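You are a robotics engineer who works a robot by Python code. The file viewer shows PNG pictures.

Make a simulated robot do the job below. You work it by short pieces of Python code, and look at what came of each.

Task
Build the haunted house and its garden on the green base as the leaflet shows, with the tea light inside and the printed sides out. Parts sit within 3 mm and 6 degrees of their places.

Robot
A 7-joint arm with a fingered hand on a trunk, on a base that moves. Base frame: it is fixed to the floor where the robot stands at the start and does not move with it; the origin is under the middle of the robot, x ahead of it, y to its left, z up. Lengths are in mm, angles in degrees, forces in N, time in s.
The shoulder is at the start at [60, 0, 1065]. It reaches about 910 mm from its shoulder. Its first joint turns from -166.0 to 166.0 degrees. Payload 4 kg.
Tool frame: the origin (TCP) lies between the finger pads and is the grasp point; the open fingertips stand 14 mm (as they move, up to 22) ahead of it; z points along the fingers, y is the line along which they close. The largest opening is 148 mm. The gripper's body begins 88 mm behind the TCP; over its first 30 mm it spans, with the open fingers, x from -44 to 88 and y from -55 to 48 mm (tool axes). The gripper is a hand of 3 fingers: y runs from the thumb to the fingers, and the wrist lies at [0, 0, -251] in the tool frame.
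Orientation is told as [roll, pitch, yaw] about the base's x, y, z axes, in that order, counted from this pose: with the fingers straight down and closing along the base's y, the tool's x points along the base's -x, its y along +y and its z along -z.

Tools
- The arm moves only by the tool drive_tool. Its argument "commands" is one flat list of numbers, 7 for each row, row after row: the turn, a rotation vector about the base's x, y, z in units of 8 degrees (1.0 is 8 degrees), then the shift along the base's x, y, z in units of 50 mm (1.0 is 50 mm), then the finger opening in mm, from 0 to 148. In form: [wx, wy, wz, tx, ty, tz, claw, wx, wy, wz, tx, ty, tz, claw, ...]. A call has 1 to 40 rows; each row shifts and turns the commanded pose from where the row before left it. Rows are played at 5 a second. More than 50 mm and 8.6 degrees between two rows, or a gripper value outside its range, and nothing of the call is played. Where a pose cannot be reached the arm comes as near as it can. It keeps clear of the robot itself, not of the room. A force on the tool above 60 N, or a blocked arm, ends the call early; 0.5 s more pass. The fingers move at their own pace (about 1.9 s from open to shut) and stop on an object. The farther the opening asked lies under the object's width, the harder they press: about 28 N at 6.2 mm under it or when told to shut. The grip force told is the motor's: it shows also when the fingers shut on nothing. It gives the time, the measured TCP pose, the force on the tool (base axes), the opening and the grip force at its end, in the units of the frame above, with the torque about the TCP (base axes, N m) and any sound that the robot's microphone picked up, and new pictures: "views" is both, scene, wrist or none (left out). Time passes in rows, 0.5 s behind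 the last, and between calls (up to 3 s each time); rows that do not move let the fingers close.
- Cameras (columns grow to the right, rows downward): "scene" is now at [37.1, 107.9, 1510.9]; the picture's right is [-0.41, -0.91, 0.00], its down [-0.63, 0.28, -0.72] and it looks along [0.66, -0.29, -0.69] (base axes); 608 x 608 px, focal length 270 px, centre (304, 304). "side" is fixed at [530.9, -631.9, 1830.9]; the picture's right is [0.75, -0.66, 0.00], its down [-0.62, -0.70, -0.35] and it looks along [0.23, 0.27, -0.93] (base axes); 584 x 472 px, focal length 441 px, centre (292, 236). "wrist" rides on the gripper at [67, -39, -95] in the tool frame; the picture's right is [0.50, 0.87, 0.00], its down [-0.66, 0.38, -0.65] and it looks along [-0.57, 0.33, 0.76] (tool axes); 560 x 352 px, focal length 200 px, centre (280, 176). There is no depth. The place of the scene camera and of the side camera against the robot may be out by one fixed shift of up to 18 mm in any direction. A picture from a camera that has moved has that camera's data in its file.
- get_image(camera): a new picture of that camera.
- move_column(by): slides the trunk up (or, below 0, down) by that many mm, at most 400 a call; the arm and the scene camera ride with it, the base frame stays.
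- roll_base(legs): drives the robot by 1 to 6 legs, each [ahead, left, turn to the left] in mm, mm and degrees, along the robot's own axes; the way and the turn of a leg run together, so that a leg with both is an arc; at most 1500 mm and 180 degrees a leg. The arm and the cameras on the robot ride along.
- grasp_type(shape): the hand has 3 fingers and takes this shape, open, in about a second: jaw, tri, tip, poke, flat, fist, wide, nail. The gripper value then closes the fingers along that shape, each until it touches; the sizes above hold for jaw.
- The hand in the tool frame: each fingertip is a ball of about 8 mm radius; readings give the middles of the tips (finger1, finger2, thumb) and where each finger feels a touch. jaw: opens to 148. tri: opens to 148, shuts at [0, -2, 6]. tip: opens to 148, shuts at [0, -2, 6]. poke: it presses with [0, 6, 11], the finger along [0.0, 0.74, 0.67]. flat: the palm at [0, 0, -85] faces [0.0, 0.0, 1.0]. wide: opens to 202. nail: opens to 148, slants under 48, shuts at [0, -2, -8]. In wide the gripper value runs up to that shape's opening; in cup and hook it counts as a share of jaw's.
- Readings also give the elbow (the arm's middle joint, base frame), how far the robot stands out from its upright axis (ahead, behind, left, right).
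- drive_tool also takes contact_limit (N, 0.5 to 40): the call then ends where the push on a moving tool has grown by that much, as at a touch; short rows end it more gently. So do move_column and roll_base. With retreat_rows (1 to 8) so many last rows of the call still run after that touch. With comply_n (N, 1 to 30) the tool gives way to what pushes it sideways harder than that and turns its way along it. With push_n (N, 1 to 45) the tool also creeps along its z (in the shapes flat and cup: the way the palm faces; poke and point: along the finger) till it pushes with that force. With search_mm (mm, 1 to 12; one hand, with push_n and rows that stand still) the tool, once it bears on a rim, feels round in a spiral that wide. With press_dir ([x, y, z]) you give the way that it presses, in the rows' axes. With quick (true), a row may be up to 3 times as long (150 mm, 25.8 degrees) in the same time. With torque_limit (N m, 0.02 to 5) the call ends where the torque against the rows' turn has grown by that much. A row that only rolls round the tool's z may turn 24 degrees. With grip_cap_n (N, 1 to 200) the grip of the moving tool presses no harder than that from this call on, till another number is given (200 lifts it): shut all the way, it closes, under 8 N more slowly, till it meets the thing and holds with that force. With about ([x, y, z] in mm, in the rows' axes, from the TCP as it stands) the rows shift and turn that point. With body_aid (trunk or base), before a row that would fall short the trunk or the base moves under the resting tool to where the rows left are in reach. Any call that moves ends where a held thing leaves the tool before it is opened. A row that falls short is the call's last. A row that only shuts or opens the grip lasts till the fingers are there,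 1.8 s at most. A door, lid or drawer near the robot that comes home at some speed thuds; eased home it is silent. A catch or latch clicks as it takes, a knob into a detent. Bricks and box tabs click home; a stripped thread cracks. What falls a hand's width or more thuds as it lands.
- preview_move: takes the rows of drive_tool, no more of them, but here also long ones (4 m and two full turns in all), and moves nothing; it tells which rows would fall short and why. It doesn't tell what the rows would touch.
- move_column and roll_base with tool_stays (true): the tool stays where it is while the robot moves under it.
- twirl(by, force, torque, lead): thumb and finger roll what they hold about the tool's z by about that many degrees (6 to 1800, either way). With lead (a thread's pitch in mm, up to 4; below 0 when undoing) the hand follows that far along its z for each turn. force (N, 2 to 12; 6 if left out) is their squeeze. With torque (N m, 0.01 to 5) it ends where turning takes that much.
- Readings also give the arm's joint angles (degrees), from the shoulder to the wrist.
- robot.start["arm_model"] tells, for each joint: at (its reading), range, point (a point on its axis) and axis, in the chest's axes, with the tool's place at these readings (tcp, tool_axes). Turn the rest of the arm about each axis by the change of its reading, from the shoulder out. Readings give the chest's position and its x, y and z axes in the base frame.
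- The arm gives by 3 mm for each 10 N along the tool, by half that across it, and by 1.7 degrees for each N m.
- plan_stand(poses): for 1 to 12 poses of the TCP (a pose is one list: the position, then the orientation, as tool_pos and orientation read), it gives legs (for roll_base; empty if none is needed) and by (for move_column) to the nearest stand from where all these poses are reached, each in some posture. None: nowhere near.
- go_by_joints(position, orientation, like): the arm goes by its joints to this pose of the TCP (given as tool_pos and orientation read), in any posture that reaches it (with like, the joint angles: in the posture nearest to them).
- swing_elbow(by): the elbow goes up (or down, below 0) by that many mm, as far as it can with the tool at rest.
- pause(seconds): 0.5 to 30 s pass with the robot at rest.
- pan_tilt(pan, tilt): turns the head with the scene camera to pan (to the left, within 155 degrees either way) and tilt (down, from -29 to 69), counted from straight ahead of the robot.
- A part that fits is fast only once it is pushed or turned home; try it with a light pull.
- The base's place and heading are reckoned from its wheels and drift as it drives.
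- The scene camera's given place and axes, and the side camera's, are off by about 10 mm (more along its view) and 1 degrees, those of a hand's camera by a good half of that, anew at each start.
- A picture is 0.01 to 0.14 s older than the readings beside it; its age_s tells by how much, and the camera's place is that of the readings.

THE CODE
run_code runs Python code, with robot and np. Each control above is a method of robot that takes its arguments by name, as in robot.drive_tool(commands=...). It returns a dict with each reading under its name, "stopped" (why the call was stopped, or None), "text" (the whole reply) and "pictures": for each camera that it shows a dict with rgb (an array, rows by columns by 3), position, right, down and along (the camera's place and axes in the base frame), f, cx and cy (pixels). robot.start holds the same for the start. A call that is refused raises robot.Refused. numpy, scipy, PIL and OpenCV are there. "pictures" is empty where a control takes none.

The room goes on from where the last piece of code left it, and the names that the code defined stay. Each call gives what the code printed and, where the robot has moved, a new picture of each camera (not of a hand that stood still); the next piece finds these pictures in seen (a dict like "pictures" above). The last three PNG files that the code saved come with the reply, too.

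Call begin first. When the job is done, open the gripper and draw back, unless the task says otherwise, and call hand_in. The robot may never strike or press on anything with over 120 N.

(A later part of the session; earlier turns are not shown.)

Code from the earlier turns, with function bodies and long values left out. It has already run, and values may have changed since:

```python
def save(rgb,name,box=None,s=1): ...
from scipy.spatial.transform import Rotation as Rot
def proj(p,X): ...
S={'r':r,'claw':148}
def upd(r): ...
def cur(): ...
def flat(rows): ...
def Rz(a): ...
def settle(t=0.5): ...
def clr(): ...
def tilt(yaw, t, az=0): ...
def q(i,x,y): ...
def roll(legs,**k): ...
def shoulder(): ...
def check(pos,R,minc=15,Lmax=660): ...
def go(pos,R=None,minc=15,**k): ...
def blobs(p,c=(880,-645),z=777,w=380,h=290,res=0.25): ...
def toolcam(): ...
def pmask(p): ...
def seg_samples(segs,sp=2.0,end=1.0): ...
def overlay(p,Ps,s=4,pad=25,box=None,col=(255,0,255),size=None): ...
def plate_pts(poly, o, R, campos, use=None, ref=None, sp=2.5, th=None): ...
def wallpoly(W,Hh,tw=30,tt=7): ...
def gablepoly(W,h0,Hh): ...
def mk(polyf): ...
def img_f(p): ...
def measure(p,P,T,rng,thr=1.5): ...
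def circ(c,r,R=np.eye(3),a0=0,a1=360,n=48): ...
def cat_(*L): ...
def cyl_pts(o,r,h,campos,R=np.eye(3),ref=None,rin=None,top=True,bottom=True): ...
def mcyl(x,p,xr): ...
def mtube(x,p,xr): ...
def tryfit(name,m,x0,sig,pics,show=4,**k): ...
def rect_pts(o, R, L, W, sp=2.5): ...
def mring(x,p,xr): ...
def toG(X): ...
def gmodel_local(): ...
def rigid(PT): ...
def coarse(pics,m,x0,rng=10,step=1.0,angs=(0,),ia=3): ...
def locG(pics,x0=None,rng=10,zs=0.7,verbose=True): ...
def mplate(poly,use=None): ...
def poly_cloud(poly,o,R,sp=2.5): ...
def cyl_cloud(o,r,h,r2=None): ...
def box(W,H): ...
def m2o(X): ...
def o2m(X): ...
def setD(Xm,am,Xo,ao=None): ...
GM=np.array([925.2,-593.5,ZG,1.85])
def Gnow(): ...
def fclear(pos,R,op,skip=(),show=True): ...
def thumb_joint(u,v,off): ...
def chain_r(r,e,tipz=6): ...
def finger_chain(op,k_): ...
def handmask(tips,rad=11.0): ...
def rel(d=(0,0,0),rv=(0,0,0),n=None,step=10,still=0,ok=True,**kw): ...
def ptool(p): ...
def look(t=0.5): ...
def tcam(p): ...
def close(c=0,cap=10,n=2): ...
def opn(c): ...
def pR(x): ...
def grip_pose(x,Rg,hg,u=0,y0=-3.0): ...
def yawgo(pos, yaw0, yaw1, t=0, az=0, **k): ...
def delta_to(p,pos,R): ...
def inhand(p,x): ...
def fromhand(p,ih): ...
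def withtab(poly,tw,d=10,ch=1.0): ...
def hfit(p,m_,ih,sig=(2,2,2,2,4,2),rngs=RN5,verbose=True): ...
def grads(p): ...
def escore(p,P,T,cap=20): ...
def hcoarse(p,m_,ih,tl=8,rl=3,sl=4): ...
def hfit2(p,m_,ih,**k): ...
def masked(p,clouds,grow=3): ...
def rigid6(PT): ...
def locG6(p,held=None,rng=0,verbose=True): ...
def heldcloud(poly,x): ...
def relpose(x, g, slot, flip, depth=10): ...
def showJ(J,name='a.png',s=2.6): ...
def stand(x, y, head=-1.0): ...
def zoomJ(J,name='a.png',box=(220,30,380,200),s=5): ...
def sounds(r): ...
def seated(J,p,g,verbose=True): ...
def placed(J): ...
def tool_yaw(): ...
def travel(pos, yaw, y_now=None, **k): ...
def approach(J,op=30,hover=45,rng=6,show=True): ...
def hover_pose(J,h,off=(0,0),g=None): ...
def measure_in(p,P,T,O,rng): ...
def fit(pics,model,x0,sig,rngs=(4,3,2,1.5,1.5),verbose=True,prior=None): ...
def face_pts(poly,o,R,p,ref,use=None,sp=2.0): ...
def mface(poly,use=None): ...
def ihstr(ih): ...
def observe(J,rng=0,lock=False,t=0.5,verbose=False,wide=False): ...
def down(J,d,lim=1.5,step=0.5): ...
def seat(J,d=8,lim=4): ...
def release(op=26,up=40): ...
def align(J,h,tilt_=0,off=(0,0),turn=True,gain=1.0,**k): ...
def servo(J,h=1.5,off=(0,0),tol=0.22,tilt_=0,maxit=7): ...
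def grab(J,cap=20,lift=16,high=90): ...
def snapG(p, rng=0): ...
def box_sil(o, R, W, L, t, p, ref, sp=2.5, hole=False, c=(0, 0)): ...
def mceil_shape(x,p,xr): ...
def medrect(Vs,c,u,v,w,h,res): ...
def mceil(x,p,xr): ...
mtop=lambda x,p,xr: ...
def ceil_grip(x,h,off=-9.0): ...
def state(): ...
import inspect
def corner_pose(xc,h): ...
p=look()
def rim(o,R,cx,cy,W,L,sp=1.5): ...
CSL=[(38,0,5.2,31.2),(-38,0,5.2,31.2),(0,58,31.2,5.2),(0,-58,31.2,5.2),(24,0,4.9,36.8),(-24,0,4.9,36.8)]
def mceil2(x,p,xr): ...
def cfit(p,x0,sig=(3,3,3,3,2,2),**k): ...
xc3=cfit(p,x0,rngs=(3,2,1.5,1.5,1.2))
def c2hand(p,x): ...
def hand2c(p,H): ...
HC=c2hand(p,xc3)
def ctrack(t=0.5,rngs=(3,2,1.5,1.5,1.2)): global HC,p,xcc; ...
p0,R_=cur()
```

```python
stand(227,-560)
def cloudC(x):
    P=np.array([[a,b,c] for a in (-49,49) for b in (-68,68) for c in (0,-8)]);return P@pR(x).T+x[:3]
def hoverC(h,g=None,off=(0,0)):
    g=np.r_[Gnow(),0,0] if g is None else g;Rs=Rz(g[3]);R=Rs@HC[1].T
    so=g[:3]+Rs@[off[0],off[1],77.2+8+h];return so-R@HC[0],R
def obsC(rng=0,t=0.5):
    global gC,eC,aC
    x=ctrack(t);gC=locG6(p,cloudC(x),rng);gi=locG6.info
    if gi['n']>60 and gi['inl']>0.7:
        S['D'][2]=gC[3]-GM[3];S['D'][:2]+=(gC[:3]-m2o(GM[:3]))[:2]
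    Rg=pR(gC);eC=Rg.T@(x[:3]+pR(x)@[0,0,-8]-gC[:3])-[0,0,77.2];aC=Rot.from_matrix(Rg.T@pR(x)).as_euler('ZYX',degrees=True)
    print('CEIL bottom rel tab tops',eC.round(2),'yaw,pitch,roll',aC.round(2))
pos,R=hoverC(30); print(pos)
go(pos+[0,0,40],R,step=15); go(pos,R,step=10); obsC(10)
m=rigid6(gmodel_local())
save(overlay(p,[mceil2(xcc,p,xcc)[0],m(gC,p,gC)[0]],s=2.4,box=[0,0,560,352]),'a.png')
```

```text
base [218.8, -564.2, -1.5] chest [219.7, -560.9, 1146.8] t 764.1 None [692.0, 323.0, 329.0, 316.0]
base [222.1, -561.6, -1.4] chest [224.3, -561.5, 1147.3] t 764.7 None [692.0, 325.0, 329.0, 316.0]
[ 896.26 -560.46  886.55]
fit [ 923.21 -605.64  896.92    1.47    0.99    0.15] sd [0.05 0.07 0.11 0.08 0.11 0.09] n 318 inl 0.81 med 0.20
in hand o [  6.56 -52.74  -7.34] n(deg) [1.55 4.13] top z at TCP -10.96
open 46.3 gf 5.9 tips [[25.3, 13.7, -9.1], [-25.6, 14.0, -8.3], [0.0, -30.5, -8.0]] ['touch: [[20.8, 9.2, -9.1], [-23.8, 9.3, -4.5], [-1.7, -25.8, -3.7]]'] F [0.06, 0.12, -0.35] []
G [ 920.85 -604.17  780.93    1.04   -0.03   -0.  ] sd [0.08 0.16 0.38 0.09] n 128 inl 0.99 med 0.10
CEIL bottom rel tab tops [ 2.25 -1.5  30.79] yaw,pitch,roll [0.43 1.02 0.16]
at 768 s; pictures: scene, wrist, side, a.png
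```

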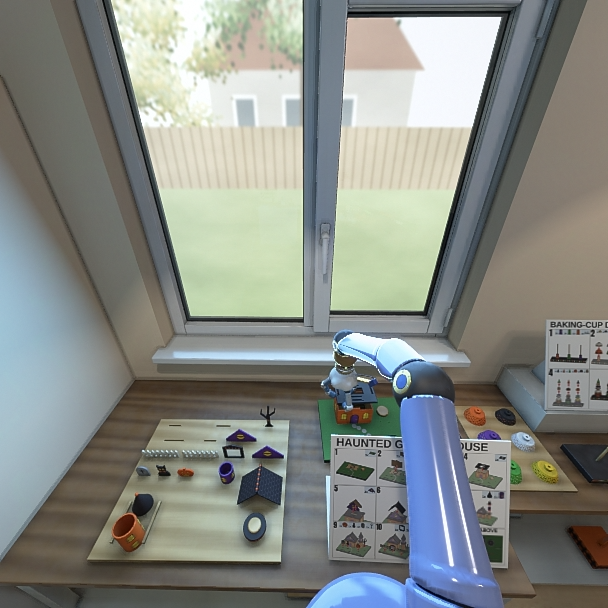

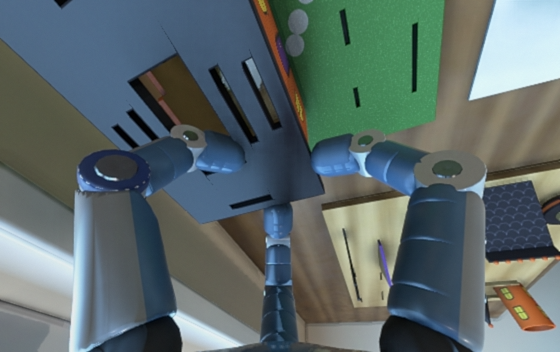

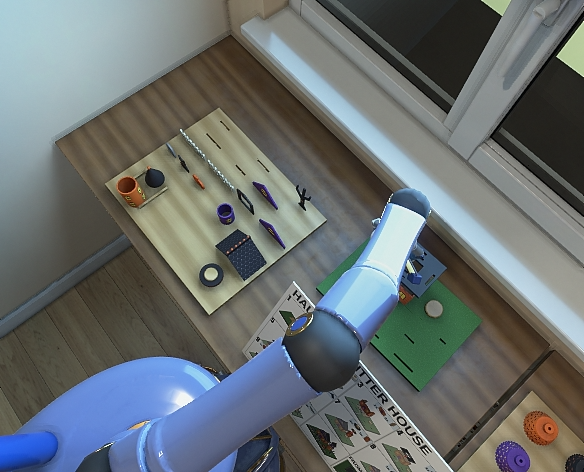

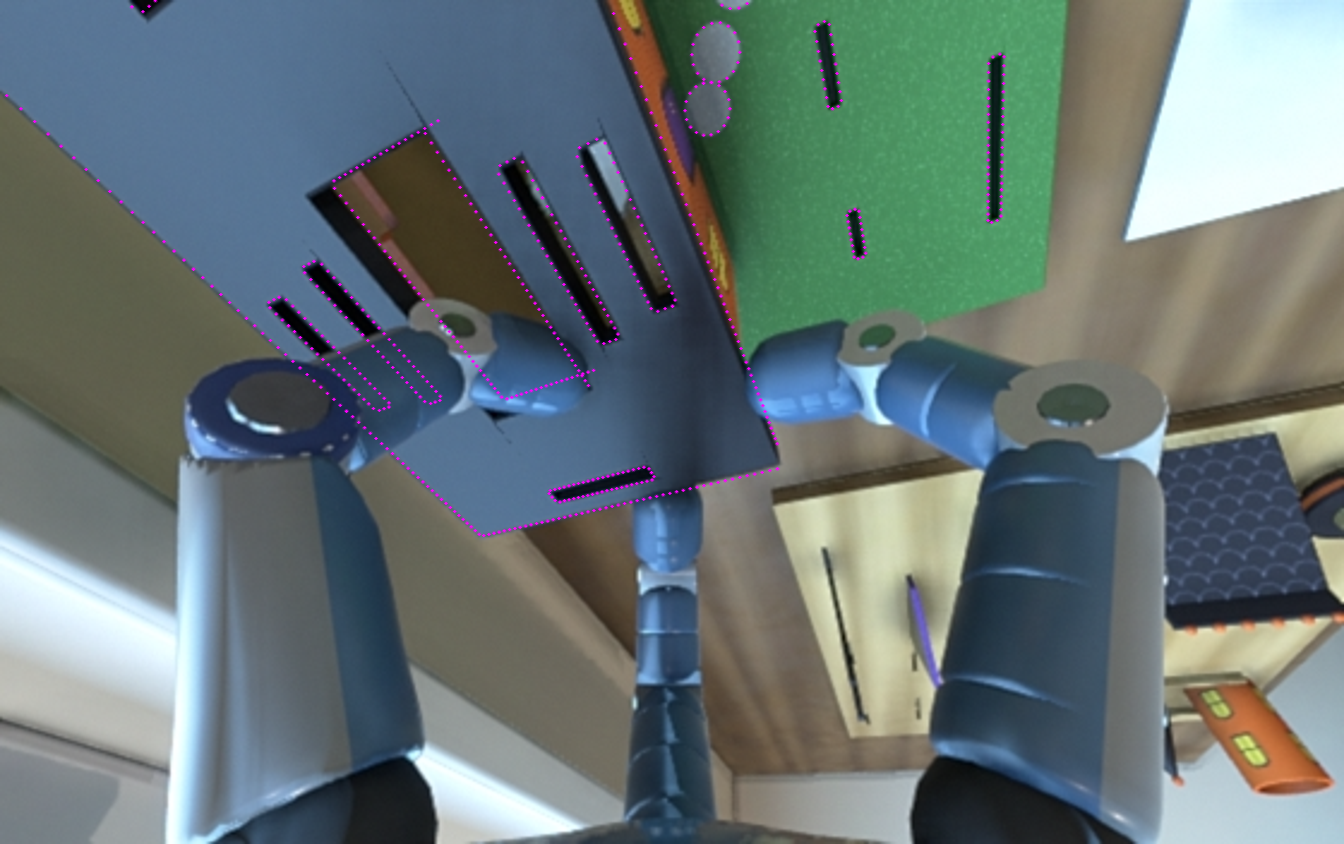

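```python
def alignC(h,off=(0,0),turn=True,gain=1,step=4):
    tp,tR=ptool(p);Rg=pR(gC);dR=Rg@pR(xcc).T if turn else np.eye(3)
    b=xcc[:3]+pR(xcc)@[0,0,-8];b2=b+Rg@(np.array([off[0],off[1],h])-eC)*gain
    return rel(b2+dR@(tp-b)-tp,Rot.from_matrix(dR).as_rotvec(degrees=True),step=step)
alignC(8,step=6);obsC()
alignC(3);obsC()
save(overlay(p,[mceil2(xcc,p,xcc)[0],m(gC,p,gC)[0]],s=3,box=[20,0,460,260]),'a.png')
save(p['rgb'],'b.png',box=[20,0,460,260],s=3)
```

```text
fit [ 920.11 -605.28  875.56    0.88   -0.53    0.24] sd [0.05 0.07 0.1  0.08 0.11 0.09] n 323 inl 0.79 med 0.21
in hand o [  6.64 -52.86  -7.39] n(deg) [1.02 3.78] top z at TCP -10.76
open 46.3 gf 6.0 tips [[25.3, 13.7, -9.1], [-25.6, 14.0, -8.3], [0.0, -30.5, -8.0]] ['touch: [[20.0, 9.8, -9.0], [-23.5, 9.3, -5.2], [-1.2, -26.4, -3.7]]'] F [0.22, 0.24, -0.78] []
G [ 920.14 -604.74  782.02    1.11    0.03    0.02] sd [0.08 0.15 0.35 0.09] n 123 inl 0.98 med 0.08
CEIL bottom rel tab tops [-0.01 -0.48  8.34] yaw,pitch,roll [-0.22 -0.56  0.22]
fit [ 919.07 -605.37  869.55    0.78   -0.28   -0.22] sd [0.05 0.07 0.11 0.08 0.11 0.09] n 348 inl 0.76 med 0.25
in hand o [  6.67 -52.87  -7.48] n(deg) [1.14 3.86] top z at TCP -10.9
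open 46.3 gf 6.2 tips [[25.3, 13.7, -9.1], [-25.6, 14.0, -8.3], [0.0, -30.5, -8.0]] ['touch: [[20.1, 9.6, -8.8], [-23.4, 9.5, -5.1], [-1.6, -25.3, -4.2]]'] F [0.0, 0.25, 0.01] []
G [ 919.3  -605.39  780.73    1.     -0.04    0.  ] sd [0.08 0.15 0.35 0.08] n 123 inl 0.99 med 0.09
CEIL bottom rel tab tops [-0.13 -0.    3.63] yaw,pitch,roll [-0.22 -0.24 -0.23]
at 771 s; pictures: scene, wrist, side, a.png, b.png
```

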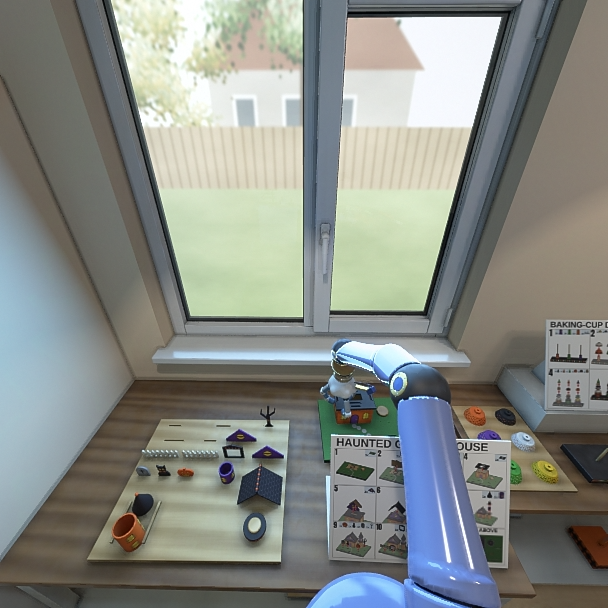

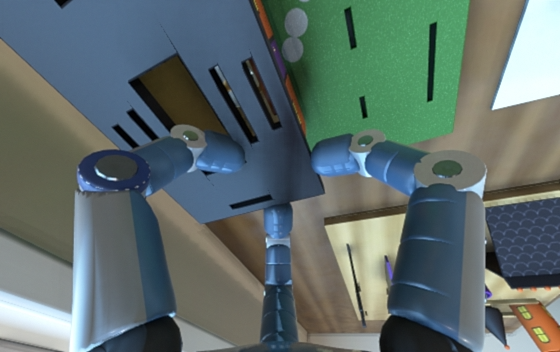

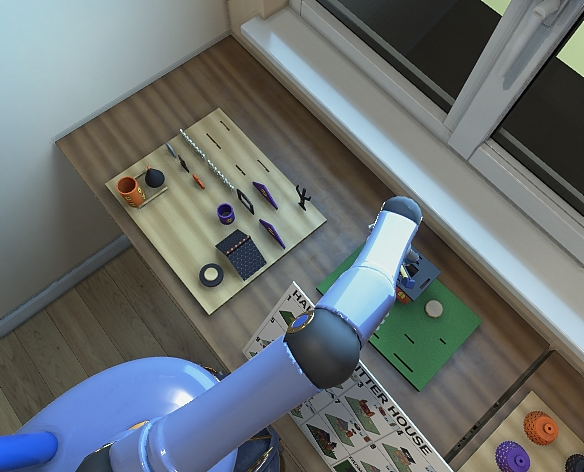

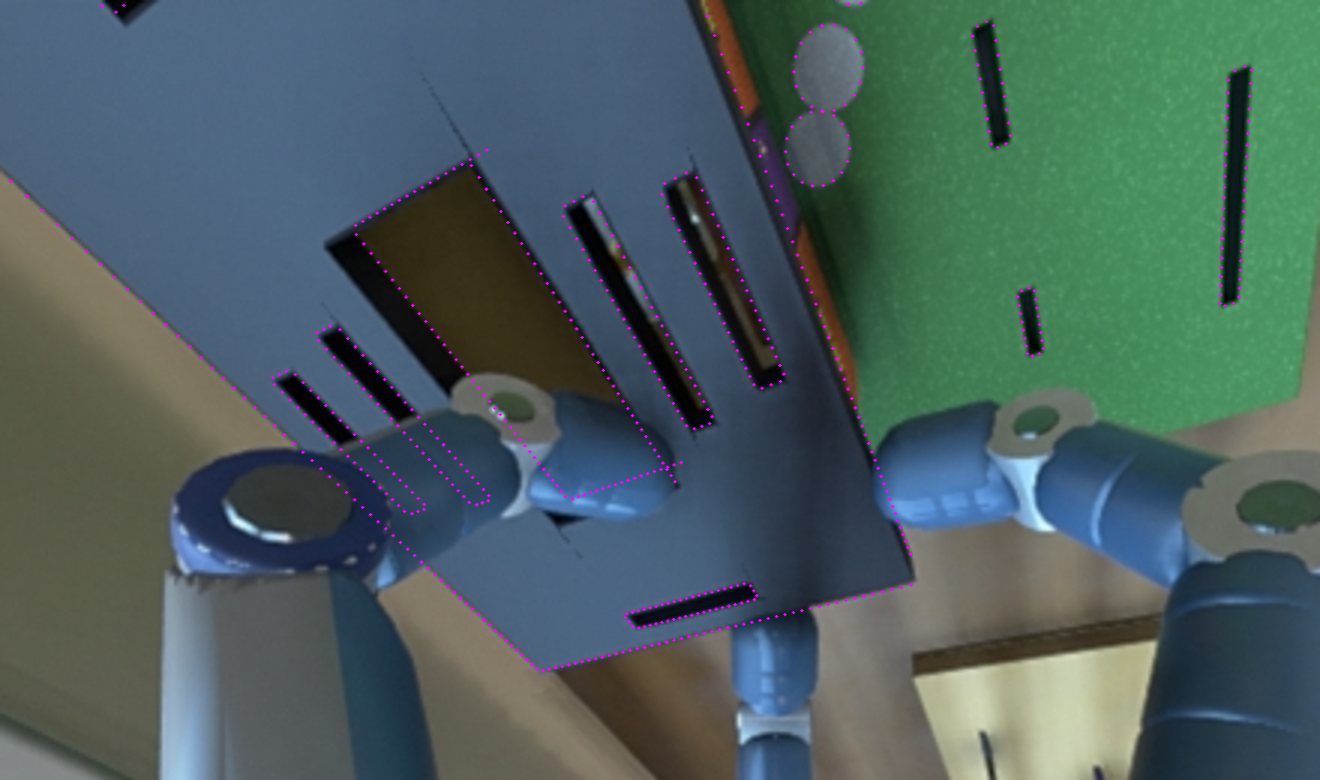

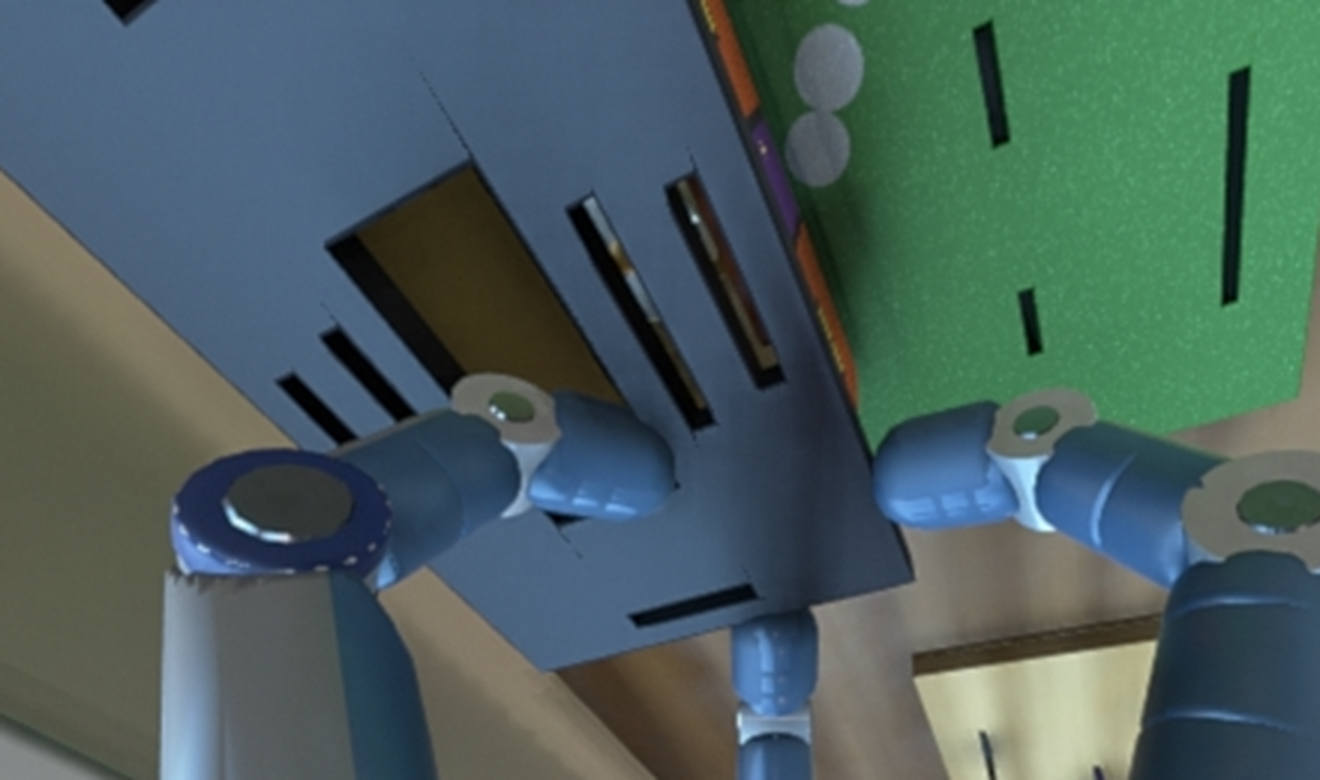

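```python
r=rel([0,0,-2.5],step=0.6,contact_limit=1.5);obsC()
if np.abs(eC[:2]).max()<0.6:
    r=rel([0,0,-5],step=0.6,contact_limit=1.5);print(sounds(r));obsC()
save(p['rgb'],'b.png',box=[20,0,460,260],s=3)
```

```text
fit [ 920.04 -603.86  868.34    0.82   -0.47   -0.2 ] sd [0.05 0.08 0.1  0.09 0.11 0.09] n 320 inl 0.81 med 0.22
in hand o [  6.71 -52.9   -7.44] n(deg) [1.05 3.86] top z at TCP -10.87
open 46.3 gf 6.1 tips [[25.3, 13.7, -9.1], [-25.6, 14.0, -8.3], [0.0, -30.5, -8.0]] ['touch: [[20.3, 10.1, -9.2], [-22.7, 9.2, -4.8], [-2.9, -26.5, -3.6]]'] F [-0.03, -0.32, -0.53] []
G [ 920.67 -604.19  781.92    1.01    0.01    0.01] sd [0.08 0.14 0.34 0.08] n 121 inl 0.98 med 0.08
CEIL bottom rel tab tops [-0.57  0.33  1.21] yaw,pitch,roll [-0.19 -0.49 -0.21]
STOP stopped in row 9: the force on the tool changed by as much as was asked; the commanded pose now lies on the row's line, as far along as the tool got
[]
fit [ 920.73 -603.41  862.83    1.84   -0.79    0.01] sd [0.05 0.06 0.11 0.09 0.14 0.13] n 293 inl 0.70 med 0.31
in hand o [  6.38 -52.53  -7.96] n(deg) [0.56 3.87] top z at TCP -11.44
open 46.4 gf 5.7 tips [[25.0, 14.9, -9.3], [-25.0, 15.1, -7.4], [0.3, -29.9, -9.3]] ['touch: [[20.3, 11.1, -9.2], [-23.8, 9.9, -5.3], [-1.9, -25.2, -2.4]]'] F [0.26, -0.6, -0.02] []
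G [ 920.64 -604.23  780.46    1.     -0.06   -0.01] sd [0.07 0.14 0.34 0.08] n 123 inl 0.99 med 0.10
CEIL bottom rel tab tops [ 0.29  0.8  -2.83] yaw,pitch,roll [ 0.84 -0.73  0.02]
at 776 s; pictures: scene, wrist, side, b.png
```

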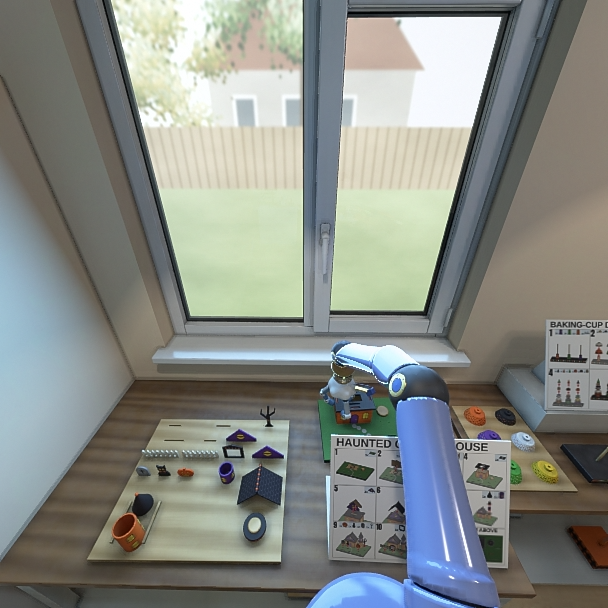

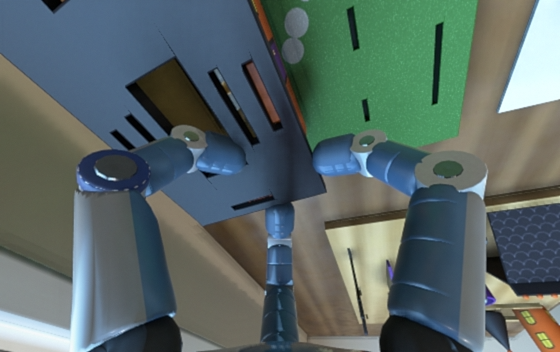

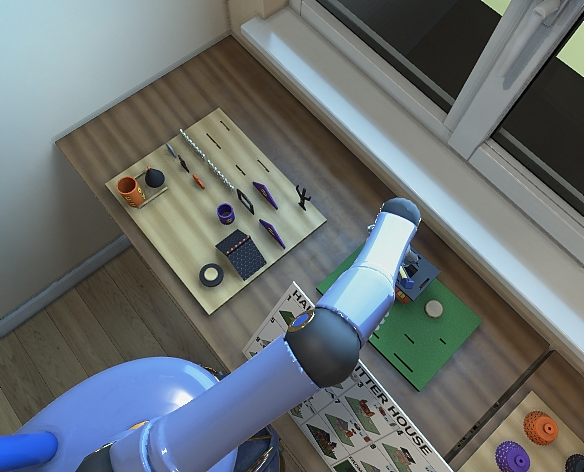

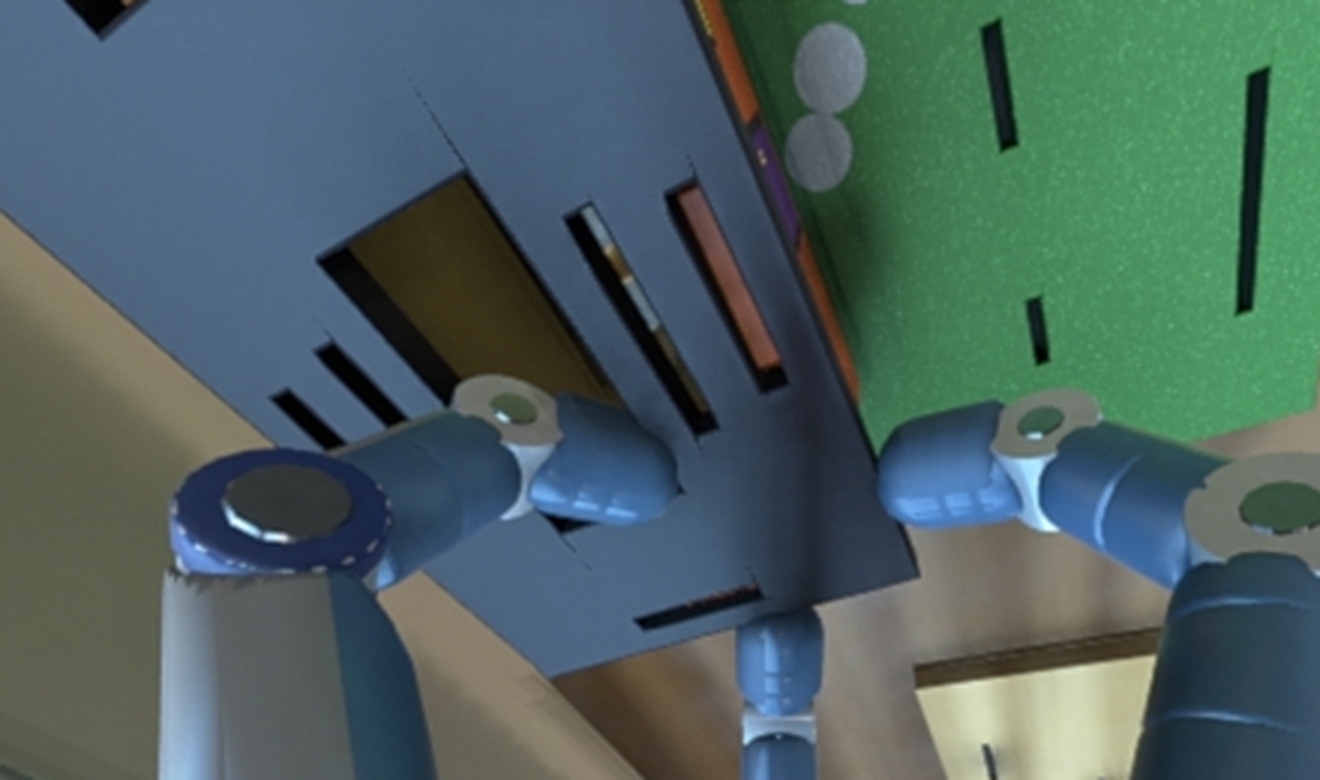

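```python
def mceil3(x,p,xr):
    o=np.array(x[:3]);R=pR(x);s=rim(o,R,0,0,96,134.2,2)+rim(o,R,0,0,27.8,56)
    for c in CSL: s+=rim(o,R,*c)
    return seg_samples(s)[:2]
def bestfit(p,x0,m_,verbose=True):
    out=[]
    for dz in (-2,0,2):
      for dp in (-3,-1.5,0,1.5):
        for dr in (-1.5,0,1.5):
            x=fit([p],m_,np.array(x0)+[0,0,dz,0,dp,dr],(3,3,3,3,3,3),rngs=(3,2,1.5,1.2),verbose=False);out.append((fit.info['inl']*fit.info['n'],fit.info['med'],x))
    out.sort(key=lambda t:-t[0])
    if verbose:
        for o in out[:4]: print(o)
    return out[0][2]
xcc=bestfit(p,xcc,mceil3);HC=c2hand(p,xcc)
Rg=pR(gC);print(Rg.T@(xcc[:3]+pR(xcc)@[0,0,-8]-gC[:3])-[0,0,77.2],Rot.from_matrix(Rg.T@pR(xcc)).as_euler('ZYX',degrees=True))
save(overlay(p,[mceil3(xcc,p,xcc)[0]],s=3,box=[20,0,460,260]),'a.png')
```

```text
(276.0, 0.3108452724847475, array([ 920.9 , -602.77,  863.48,    1.82,   -1.73,   -1.44]))
(273.0, 0.2701264367129109, array([ 920.82, -602.74,  863.72,    1.82,   -1.93,   -1.7 ]))
(268.0, 0.27754738079198027, array([ 920.88, -602.74,  863.65,    1.81,   -2.06,   -1.6 ]))
(265.0, 0.247059624334164, array([ 920.79, -602.74,  863.79,    1.79,   -1.91,   -1.77]))
[ 0.61  1.24 -2.18] [ 0.82 -1.67 -1.44]
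at 776 s; pictures: a.png
```

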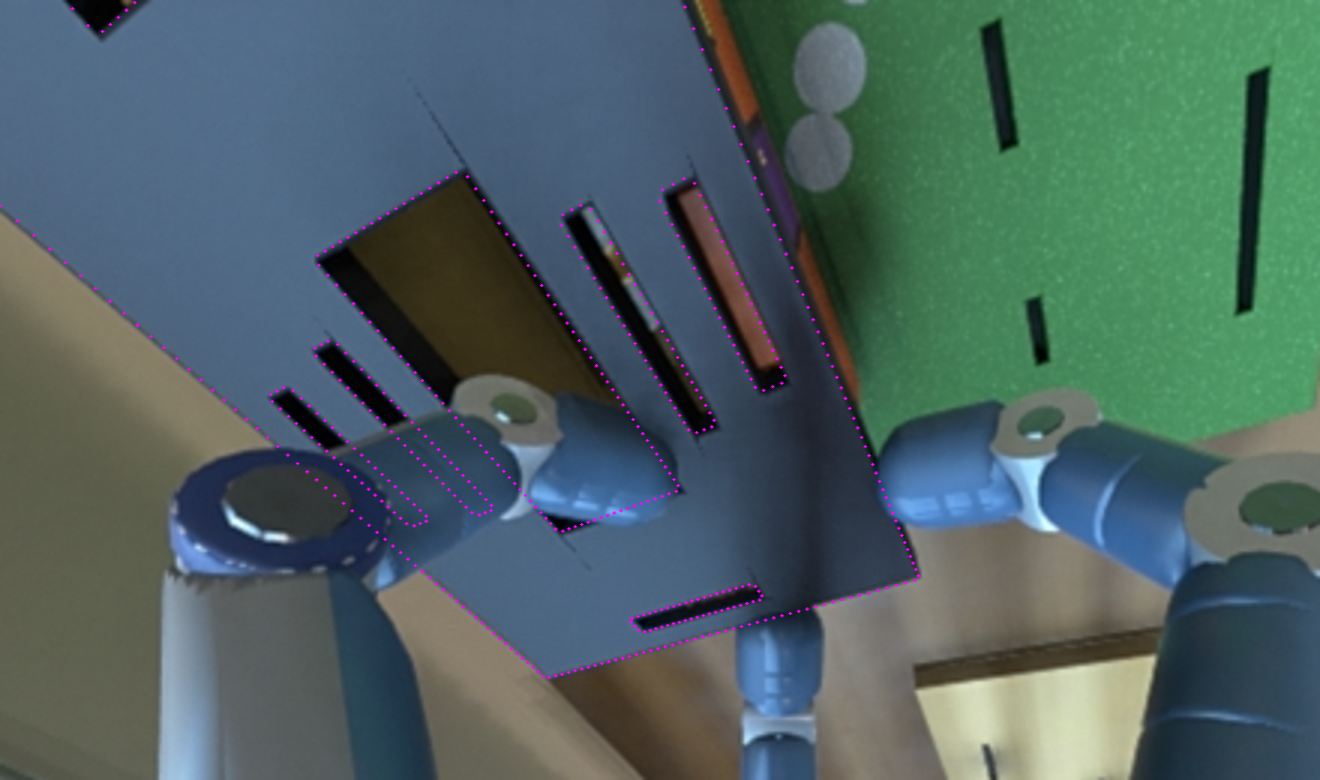

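```python
def obsC(rng=0,t=0.5):
    global gC,eC,aC,p,xcc,HC
    p=look(t);xcc=bestfit(p,hand2c(p,HC),mceil3,False);HC=c2hand(p,xcc);state();gC=locG6(p,cloudC(xcc),rng,False)
    Rg=pR(gC);eC=Rg.T@(xcc[:3]+pR(xcc)@[0,0,-8]-gC[:3])-[0,0,77.2];aC=Rot.from_matrix(Rg.T@pR(xcc)).as_euler('ZYX',degrees=True)
    print('CEIL bottom rel tab tops',eC.round(2),'yaw,pitch,roll',aC.round(2),'Gz',gC[2].round(1),'tool',S['r']['tool_pos'])
    for k,c in dict(front=(-38,0),back=(38,0),left=(0,58),right=(0,-58)).items():
        print('   ',k,(Rg.T@(xcc[:3]+pR(xcc)@[c[0],c[1],-8]-gC[:3])-[c[0],c[1],77.2]).round(1),end='')
    print()
rel([0,-0.5,0.3],[0,0,-1.0],n=3);obsC()
save(p['rgb'],'b.png',box=[20,0,460,260],s=3)
```

```text
open 43.4 gf 6.1 tips [[25.0, 14.9, -9.3], [-26.1, 15.0, -8.4], [0.3, -29.9, -9.3]] ['touch: [[19.5, 11.2, -9.4], [-22.9, 10.1, -4.9], [-2.4, -25.1, -2.8]]'] F [0.05, -0.12, -0.07] []
CEIL bottom rel tab tops [-0.76  0.05 -1.93] yaw,pitch,roll [-0.47 -1.35 -1.39] Gz 781.5 tool [894.9, -558.9, 851.2]
    front [-0.7  0.4 -2.8]    back [-0.8 -0.3 -1. ]    left [-0.3  0.  -3.3]    right [-1.3  0.1 -0.5]
at 778 s; pictures: scene, wrist, side, b.png
```

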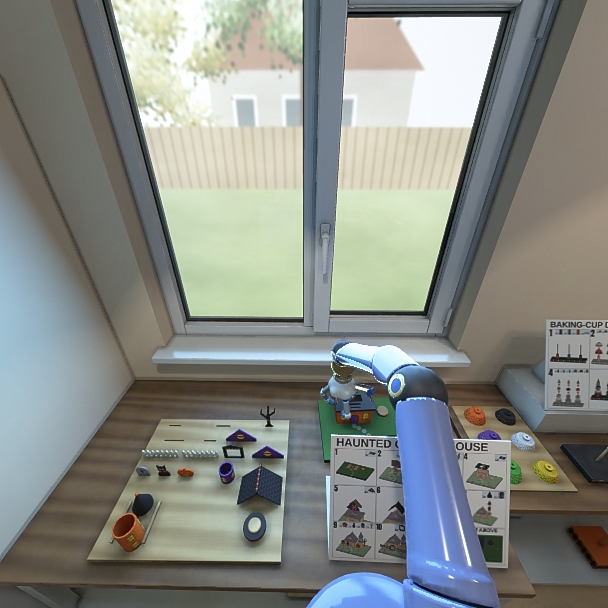

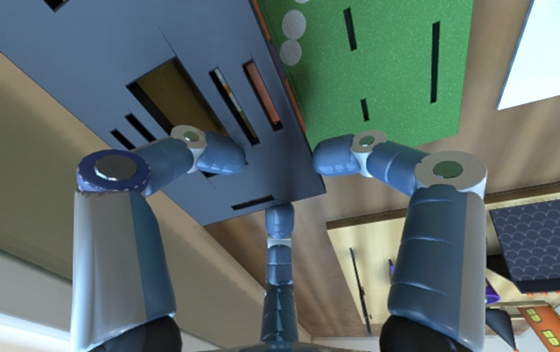

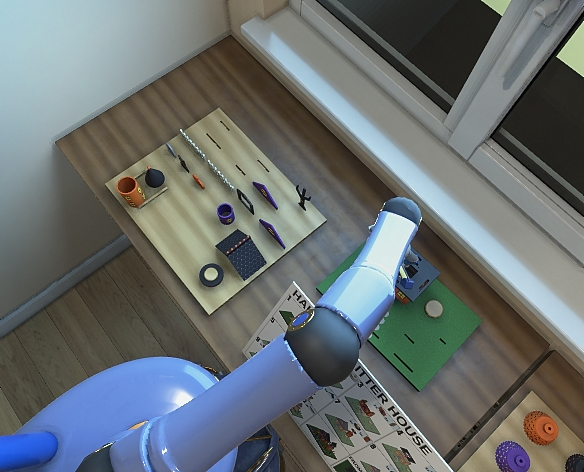

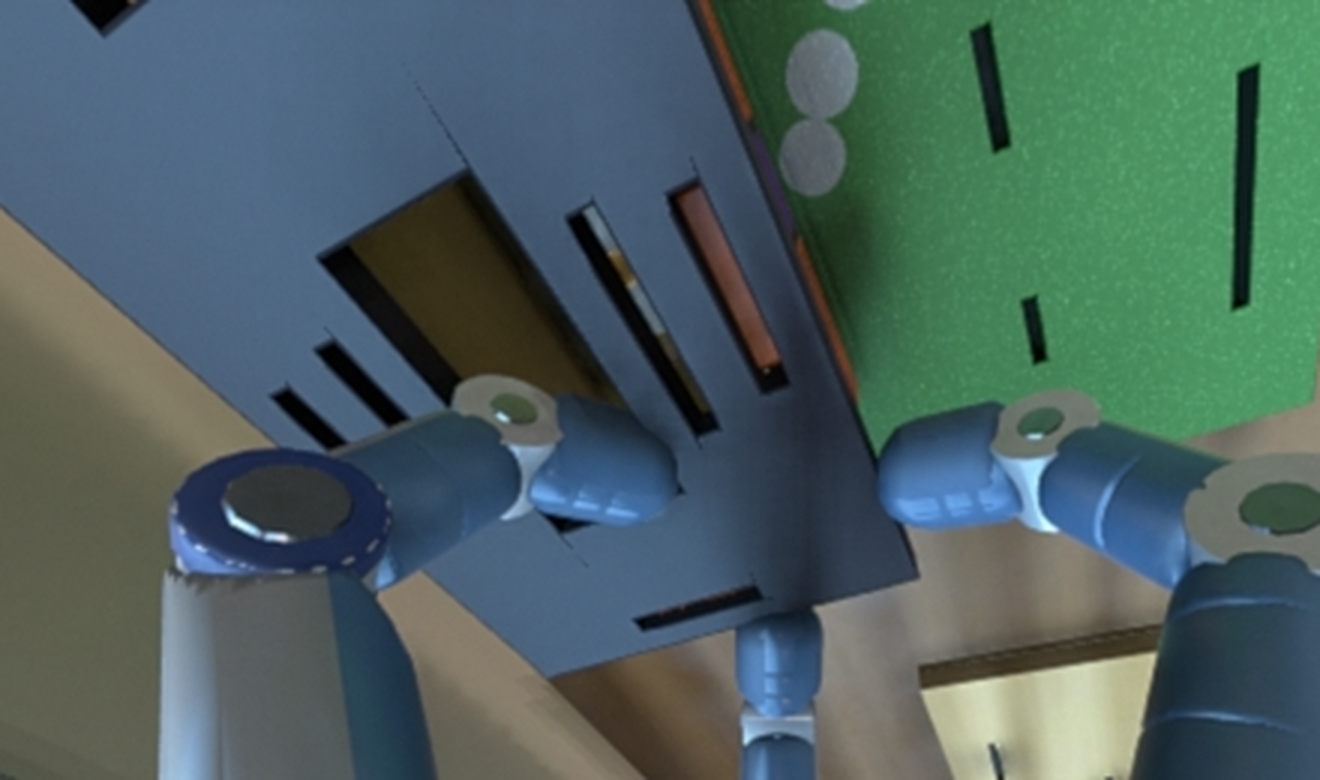

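```python
rel([0.5,0,0],[0,0,0.3],n=2);obsC()
def alignC(h,off=(0,0),turn=True,gain=1,step=4,**k):
    tp,tR=ptool(p);Rg=pR(gC);dR=Rg@pR(xcc).T if turn else np.eye(3)
    b=xcc[:3]+pR(xcc)@[0,0,-8];b2=b+Rg@(np.array([off[0],off[1],h])-eC)*gain
    return rel(b2+dR@(tp-b)-tp,Rot.from_matrix(dR).as_rotvec(degrees=True),step=step,**k)
alignC(-3.2,off=(0.1,0.1),n=6,contact_limit=2);obsC()
save(p['rgb'],'b.png',box=[20,0,460,260],s=3)
```

```text
open 43.4 gf 5.2 tips [[25.0, 14.9, -9.3], [-26.1, 15.0, -8.4], [-0.2, -29.8, -7.9]] ['touch: [[20.4, 11.3, -8.9], [-23.3, 10.1, -6.3], [-2.5, -25.7, -3.1]]'] F [-0.29, -0.33, 0.89] []
CEIL bottom rel tab tops [-0.43  0.09 -2.44] yaw,pitch,roll [-0.56 -0.7  -1.66] Gz 781.4 tool [895.0, -558.8, 851.1]
    front [-0.4  0.5 -2.9]    back [-0.4 -0.3 -2. ]    left [ 0.2  0.1 -4.1]    right [-1.   0.1 -0.8]
open 43.3 gf 6.1 tips [[25.0, 14.9, -9.3], [-26.1, 15.0, -8.4], [-0.2, -29.8, -7.9]] ['touch: [[19.8, 10.6, -9.0], [-22.5, 9.9, -4.7], [-1.2, -25.1, -3.8]]'] F [-0.45, 0.76, 0.13] []
CEIL bottom rel tab tops [ 0.1   0.13 -2.71] yaw,pitch,roll [-0.4  -0.26 -1.93] Gz 780.5 tool [895.2, -558.8, 851.6]
    front [ 0.1  0.4 -2.9]    back [ 0.1 -0.1 -2.5]    left [ 0.5  0.1 -4.7]    right [-0.3  0.2 -0.8]
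at 781 s; pictures: scene, wrist, side, b.png
```

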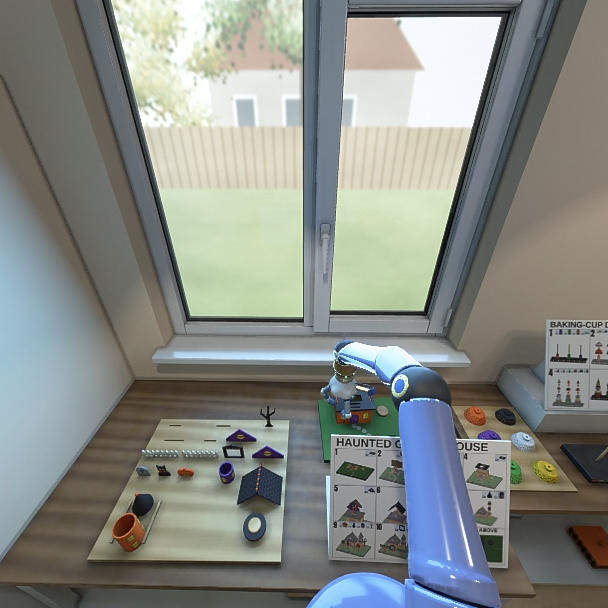

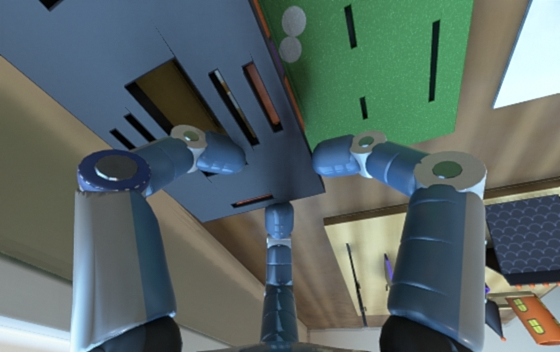

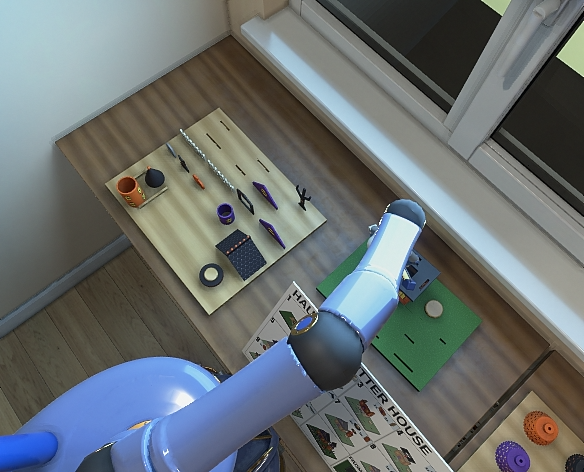

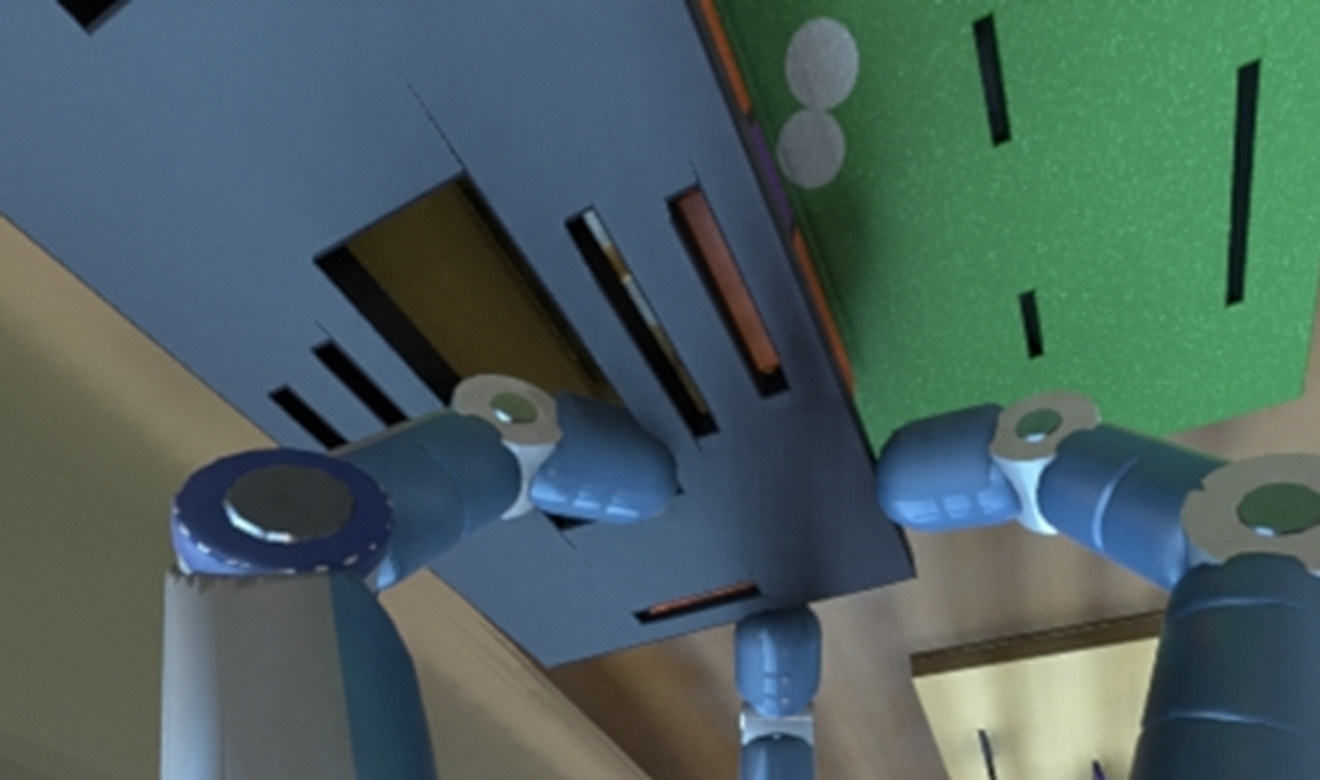

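```python
rel([0.1,-0.2,0],[0,0,0.5],n=3);obsC()
save(p['rgb'],'b.png',box=[0,0,440,260],s=3)
```

```text
open 43.0 gf 5.7 tips [[25.0, 14.9, -9.3], [-26.1, 15.0, -8.4], [-0.2, -29.8, -7.9]] ['touch: [[20.6, 10.9, -9.3], [-23.1, 10.0, -4.9], [-2.0, -26.1, -3.3]]'] F [0.52, -0.02, 0.43] []
CEIL bottom rel tab tops [ 0.56  0.26 -2.01] yaw,pitch,roll [-0.07 -0.14 -1.35] Gz 781.9 tool [895.2, -558.1, 852.2]
    front [ 0.6  0.3 -2.1]    back [ 0.6  0.2 -1.9]    left [ 0.6  0.2 -3.4]    right [ 0.5  0.3 -0.6]
at 782 s; pictures: scene, wrist, side, b.png
```

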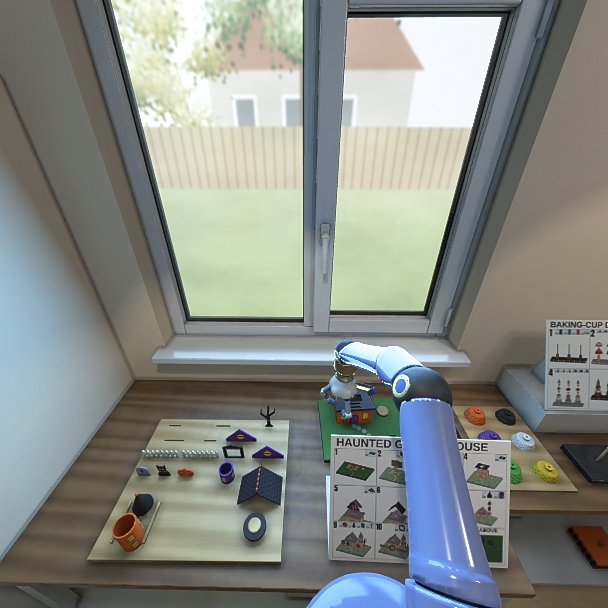

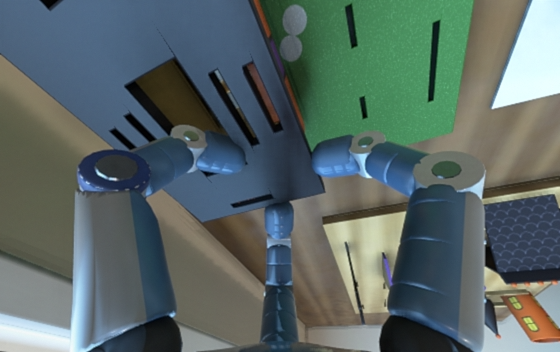

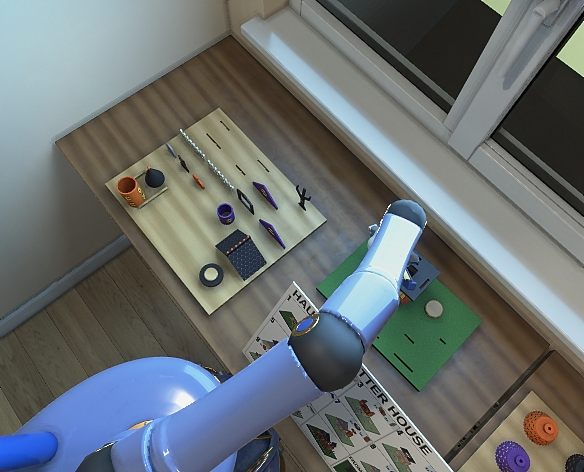

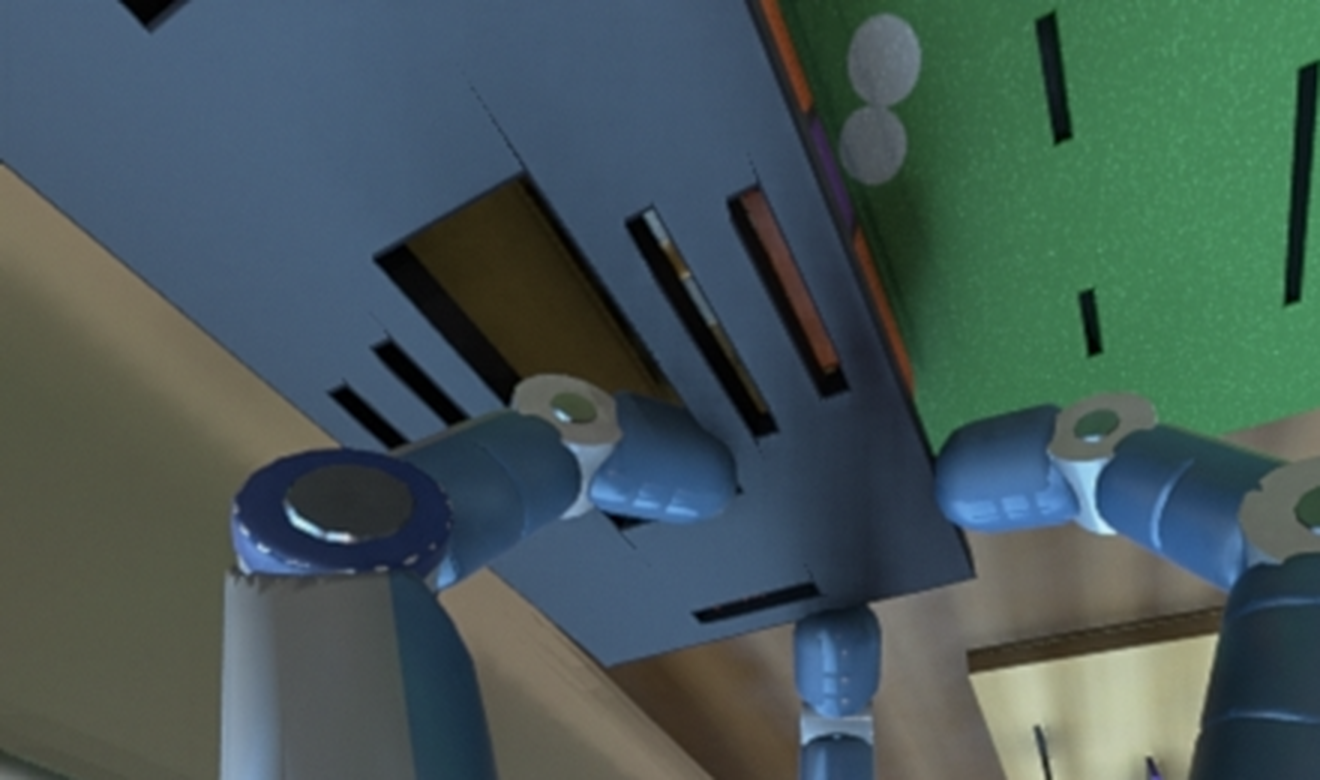

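```python
S['claw']=56
upd(robot.drive_tool(commands=flat([[0]*6+[c] for c in (44,48,52,56)])));r=settle(0.6);print(sounds(r));obsC()
rel([0,0,30],step=4); rel([0,0,30],step=15)
upd(robot.grasp_type(shape='tri')); S['claw']=148
```

```text
[]
open 55.4 gf 0.1 tips [[31.1, 18.0, -3.3], [-30.3, 18.6, -5.0], [-0.7, -35.8, -2.5]] [] F [0.28, 0.23, -0.2] []
CEIL bottom rel tab tops [ 0.44 -0.18 -3.72] yaw,pitch,roll [-0.47 -0.24 -2.8 ] Gz 782.0 tool [895.2, -558.1, 852.1]
    front [ 0.4  0.1 -3.9]    back [ 0.4 -0.5 -3.6]    left [ 0.9 -0.2 -6.5]    right [-0.  -0.1 -0.9]
at 788 s; pictures: scene, wrist, side
```

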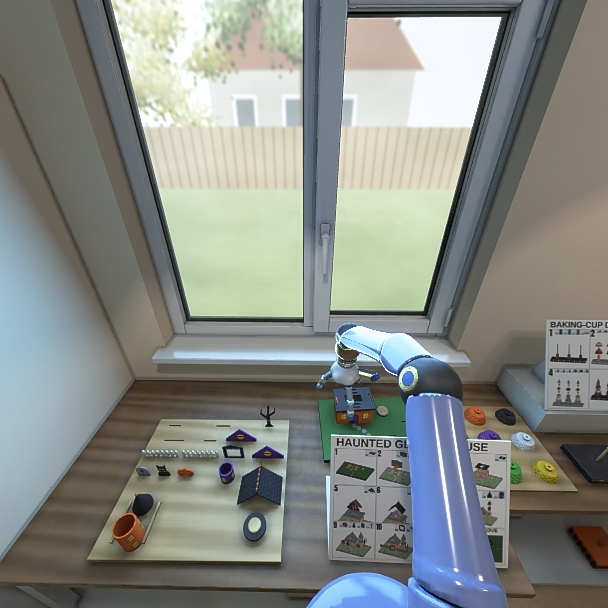

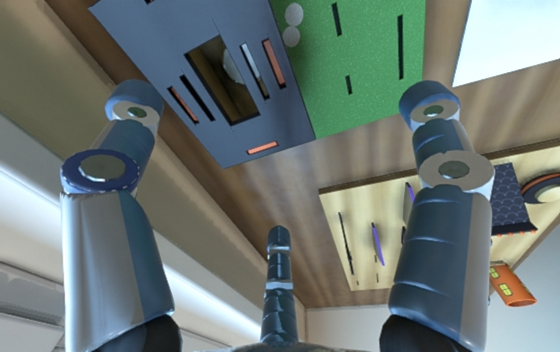

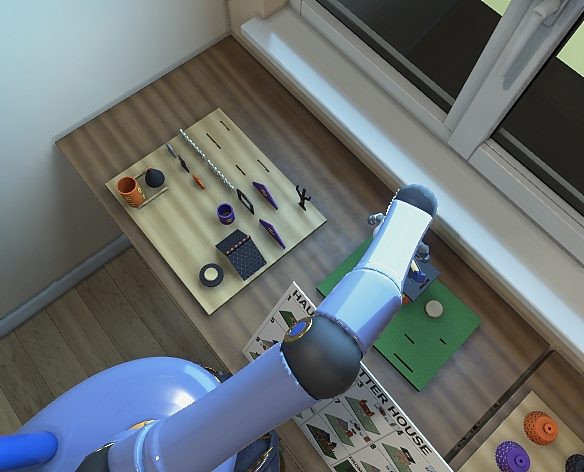

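```python
def Gp(x,y,z): g=Gnow(); return g[:3]+Rz(g[3])@[x,y,0]+[0,0,z]
def Gyaw(): return Gnow()[3]
go(Gp(-25,-58,125),tilt(-30+Gyaw(),0),step=20,ang=7)
go(Gp(-25,-58,108),step=10)
p=look(); xcc=bestfit(p,coarse([p],mceil3,xcc,3),mceil3,False); gC=locG6(p,cloudC(xcc),4); print(xcc, pR(gC).T@(p['position']-gC[:3]))
c=xcc[:3]+pR(xcc)@[0,-58,0];uv=proj(p,c[None])[0];print(uv)
save(p['rgb'],'b.png',box=[int(uv[0]-40),int(uv[1]-40),int(uv[0]+40),int(uv[1]+40)],s=12)
```

```text
G [ 920.35 -604.76  781.07    1.13   -0.01    0.03] sd [0.06 0.1  0.31 0.04] n 152 inl 0.99 med 0.06
[ 921.13 -603.26  861.77    0.99   -0.3    -3.19] [-105.28  -60.11  206.2 ]
[280.79 175.59]
at 792 s; pictures: scene, wrist, side, b.png
```

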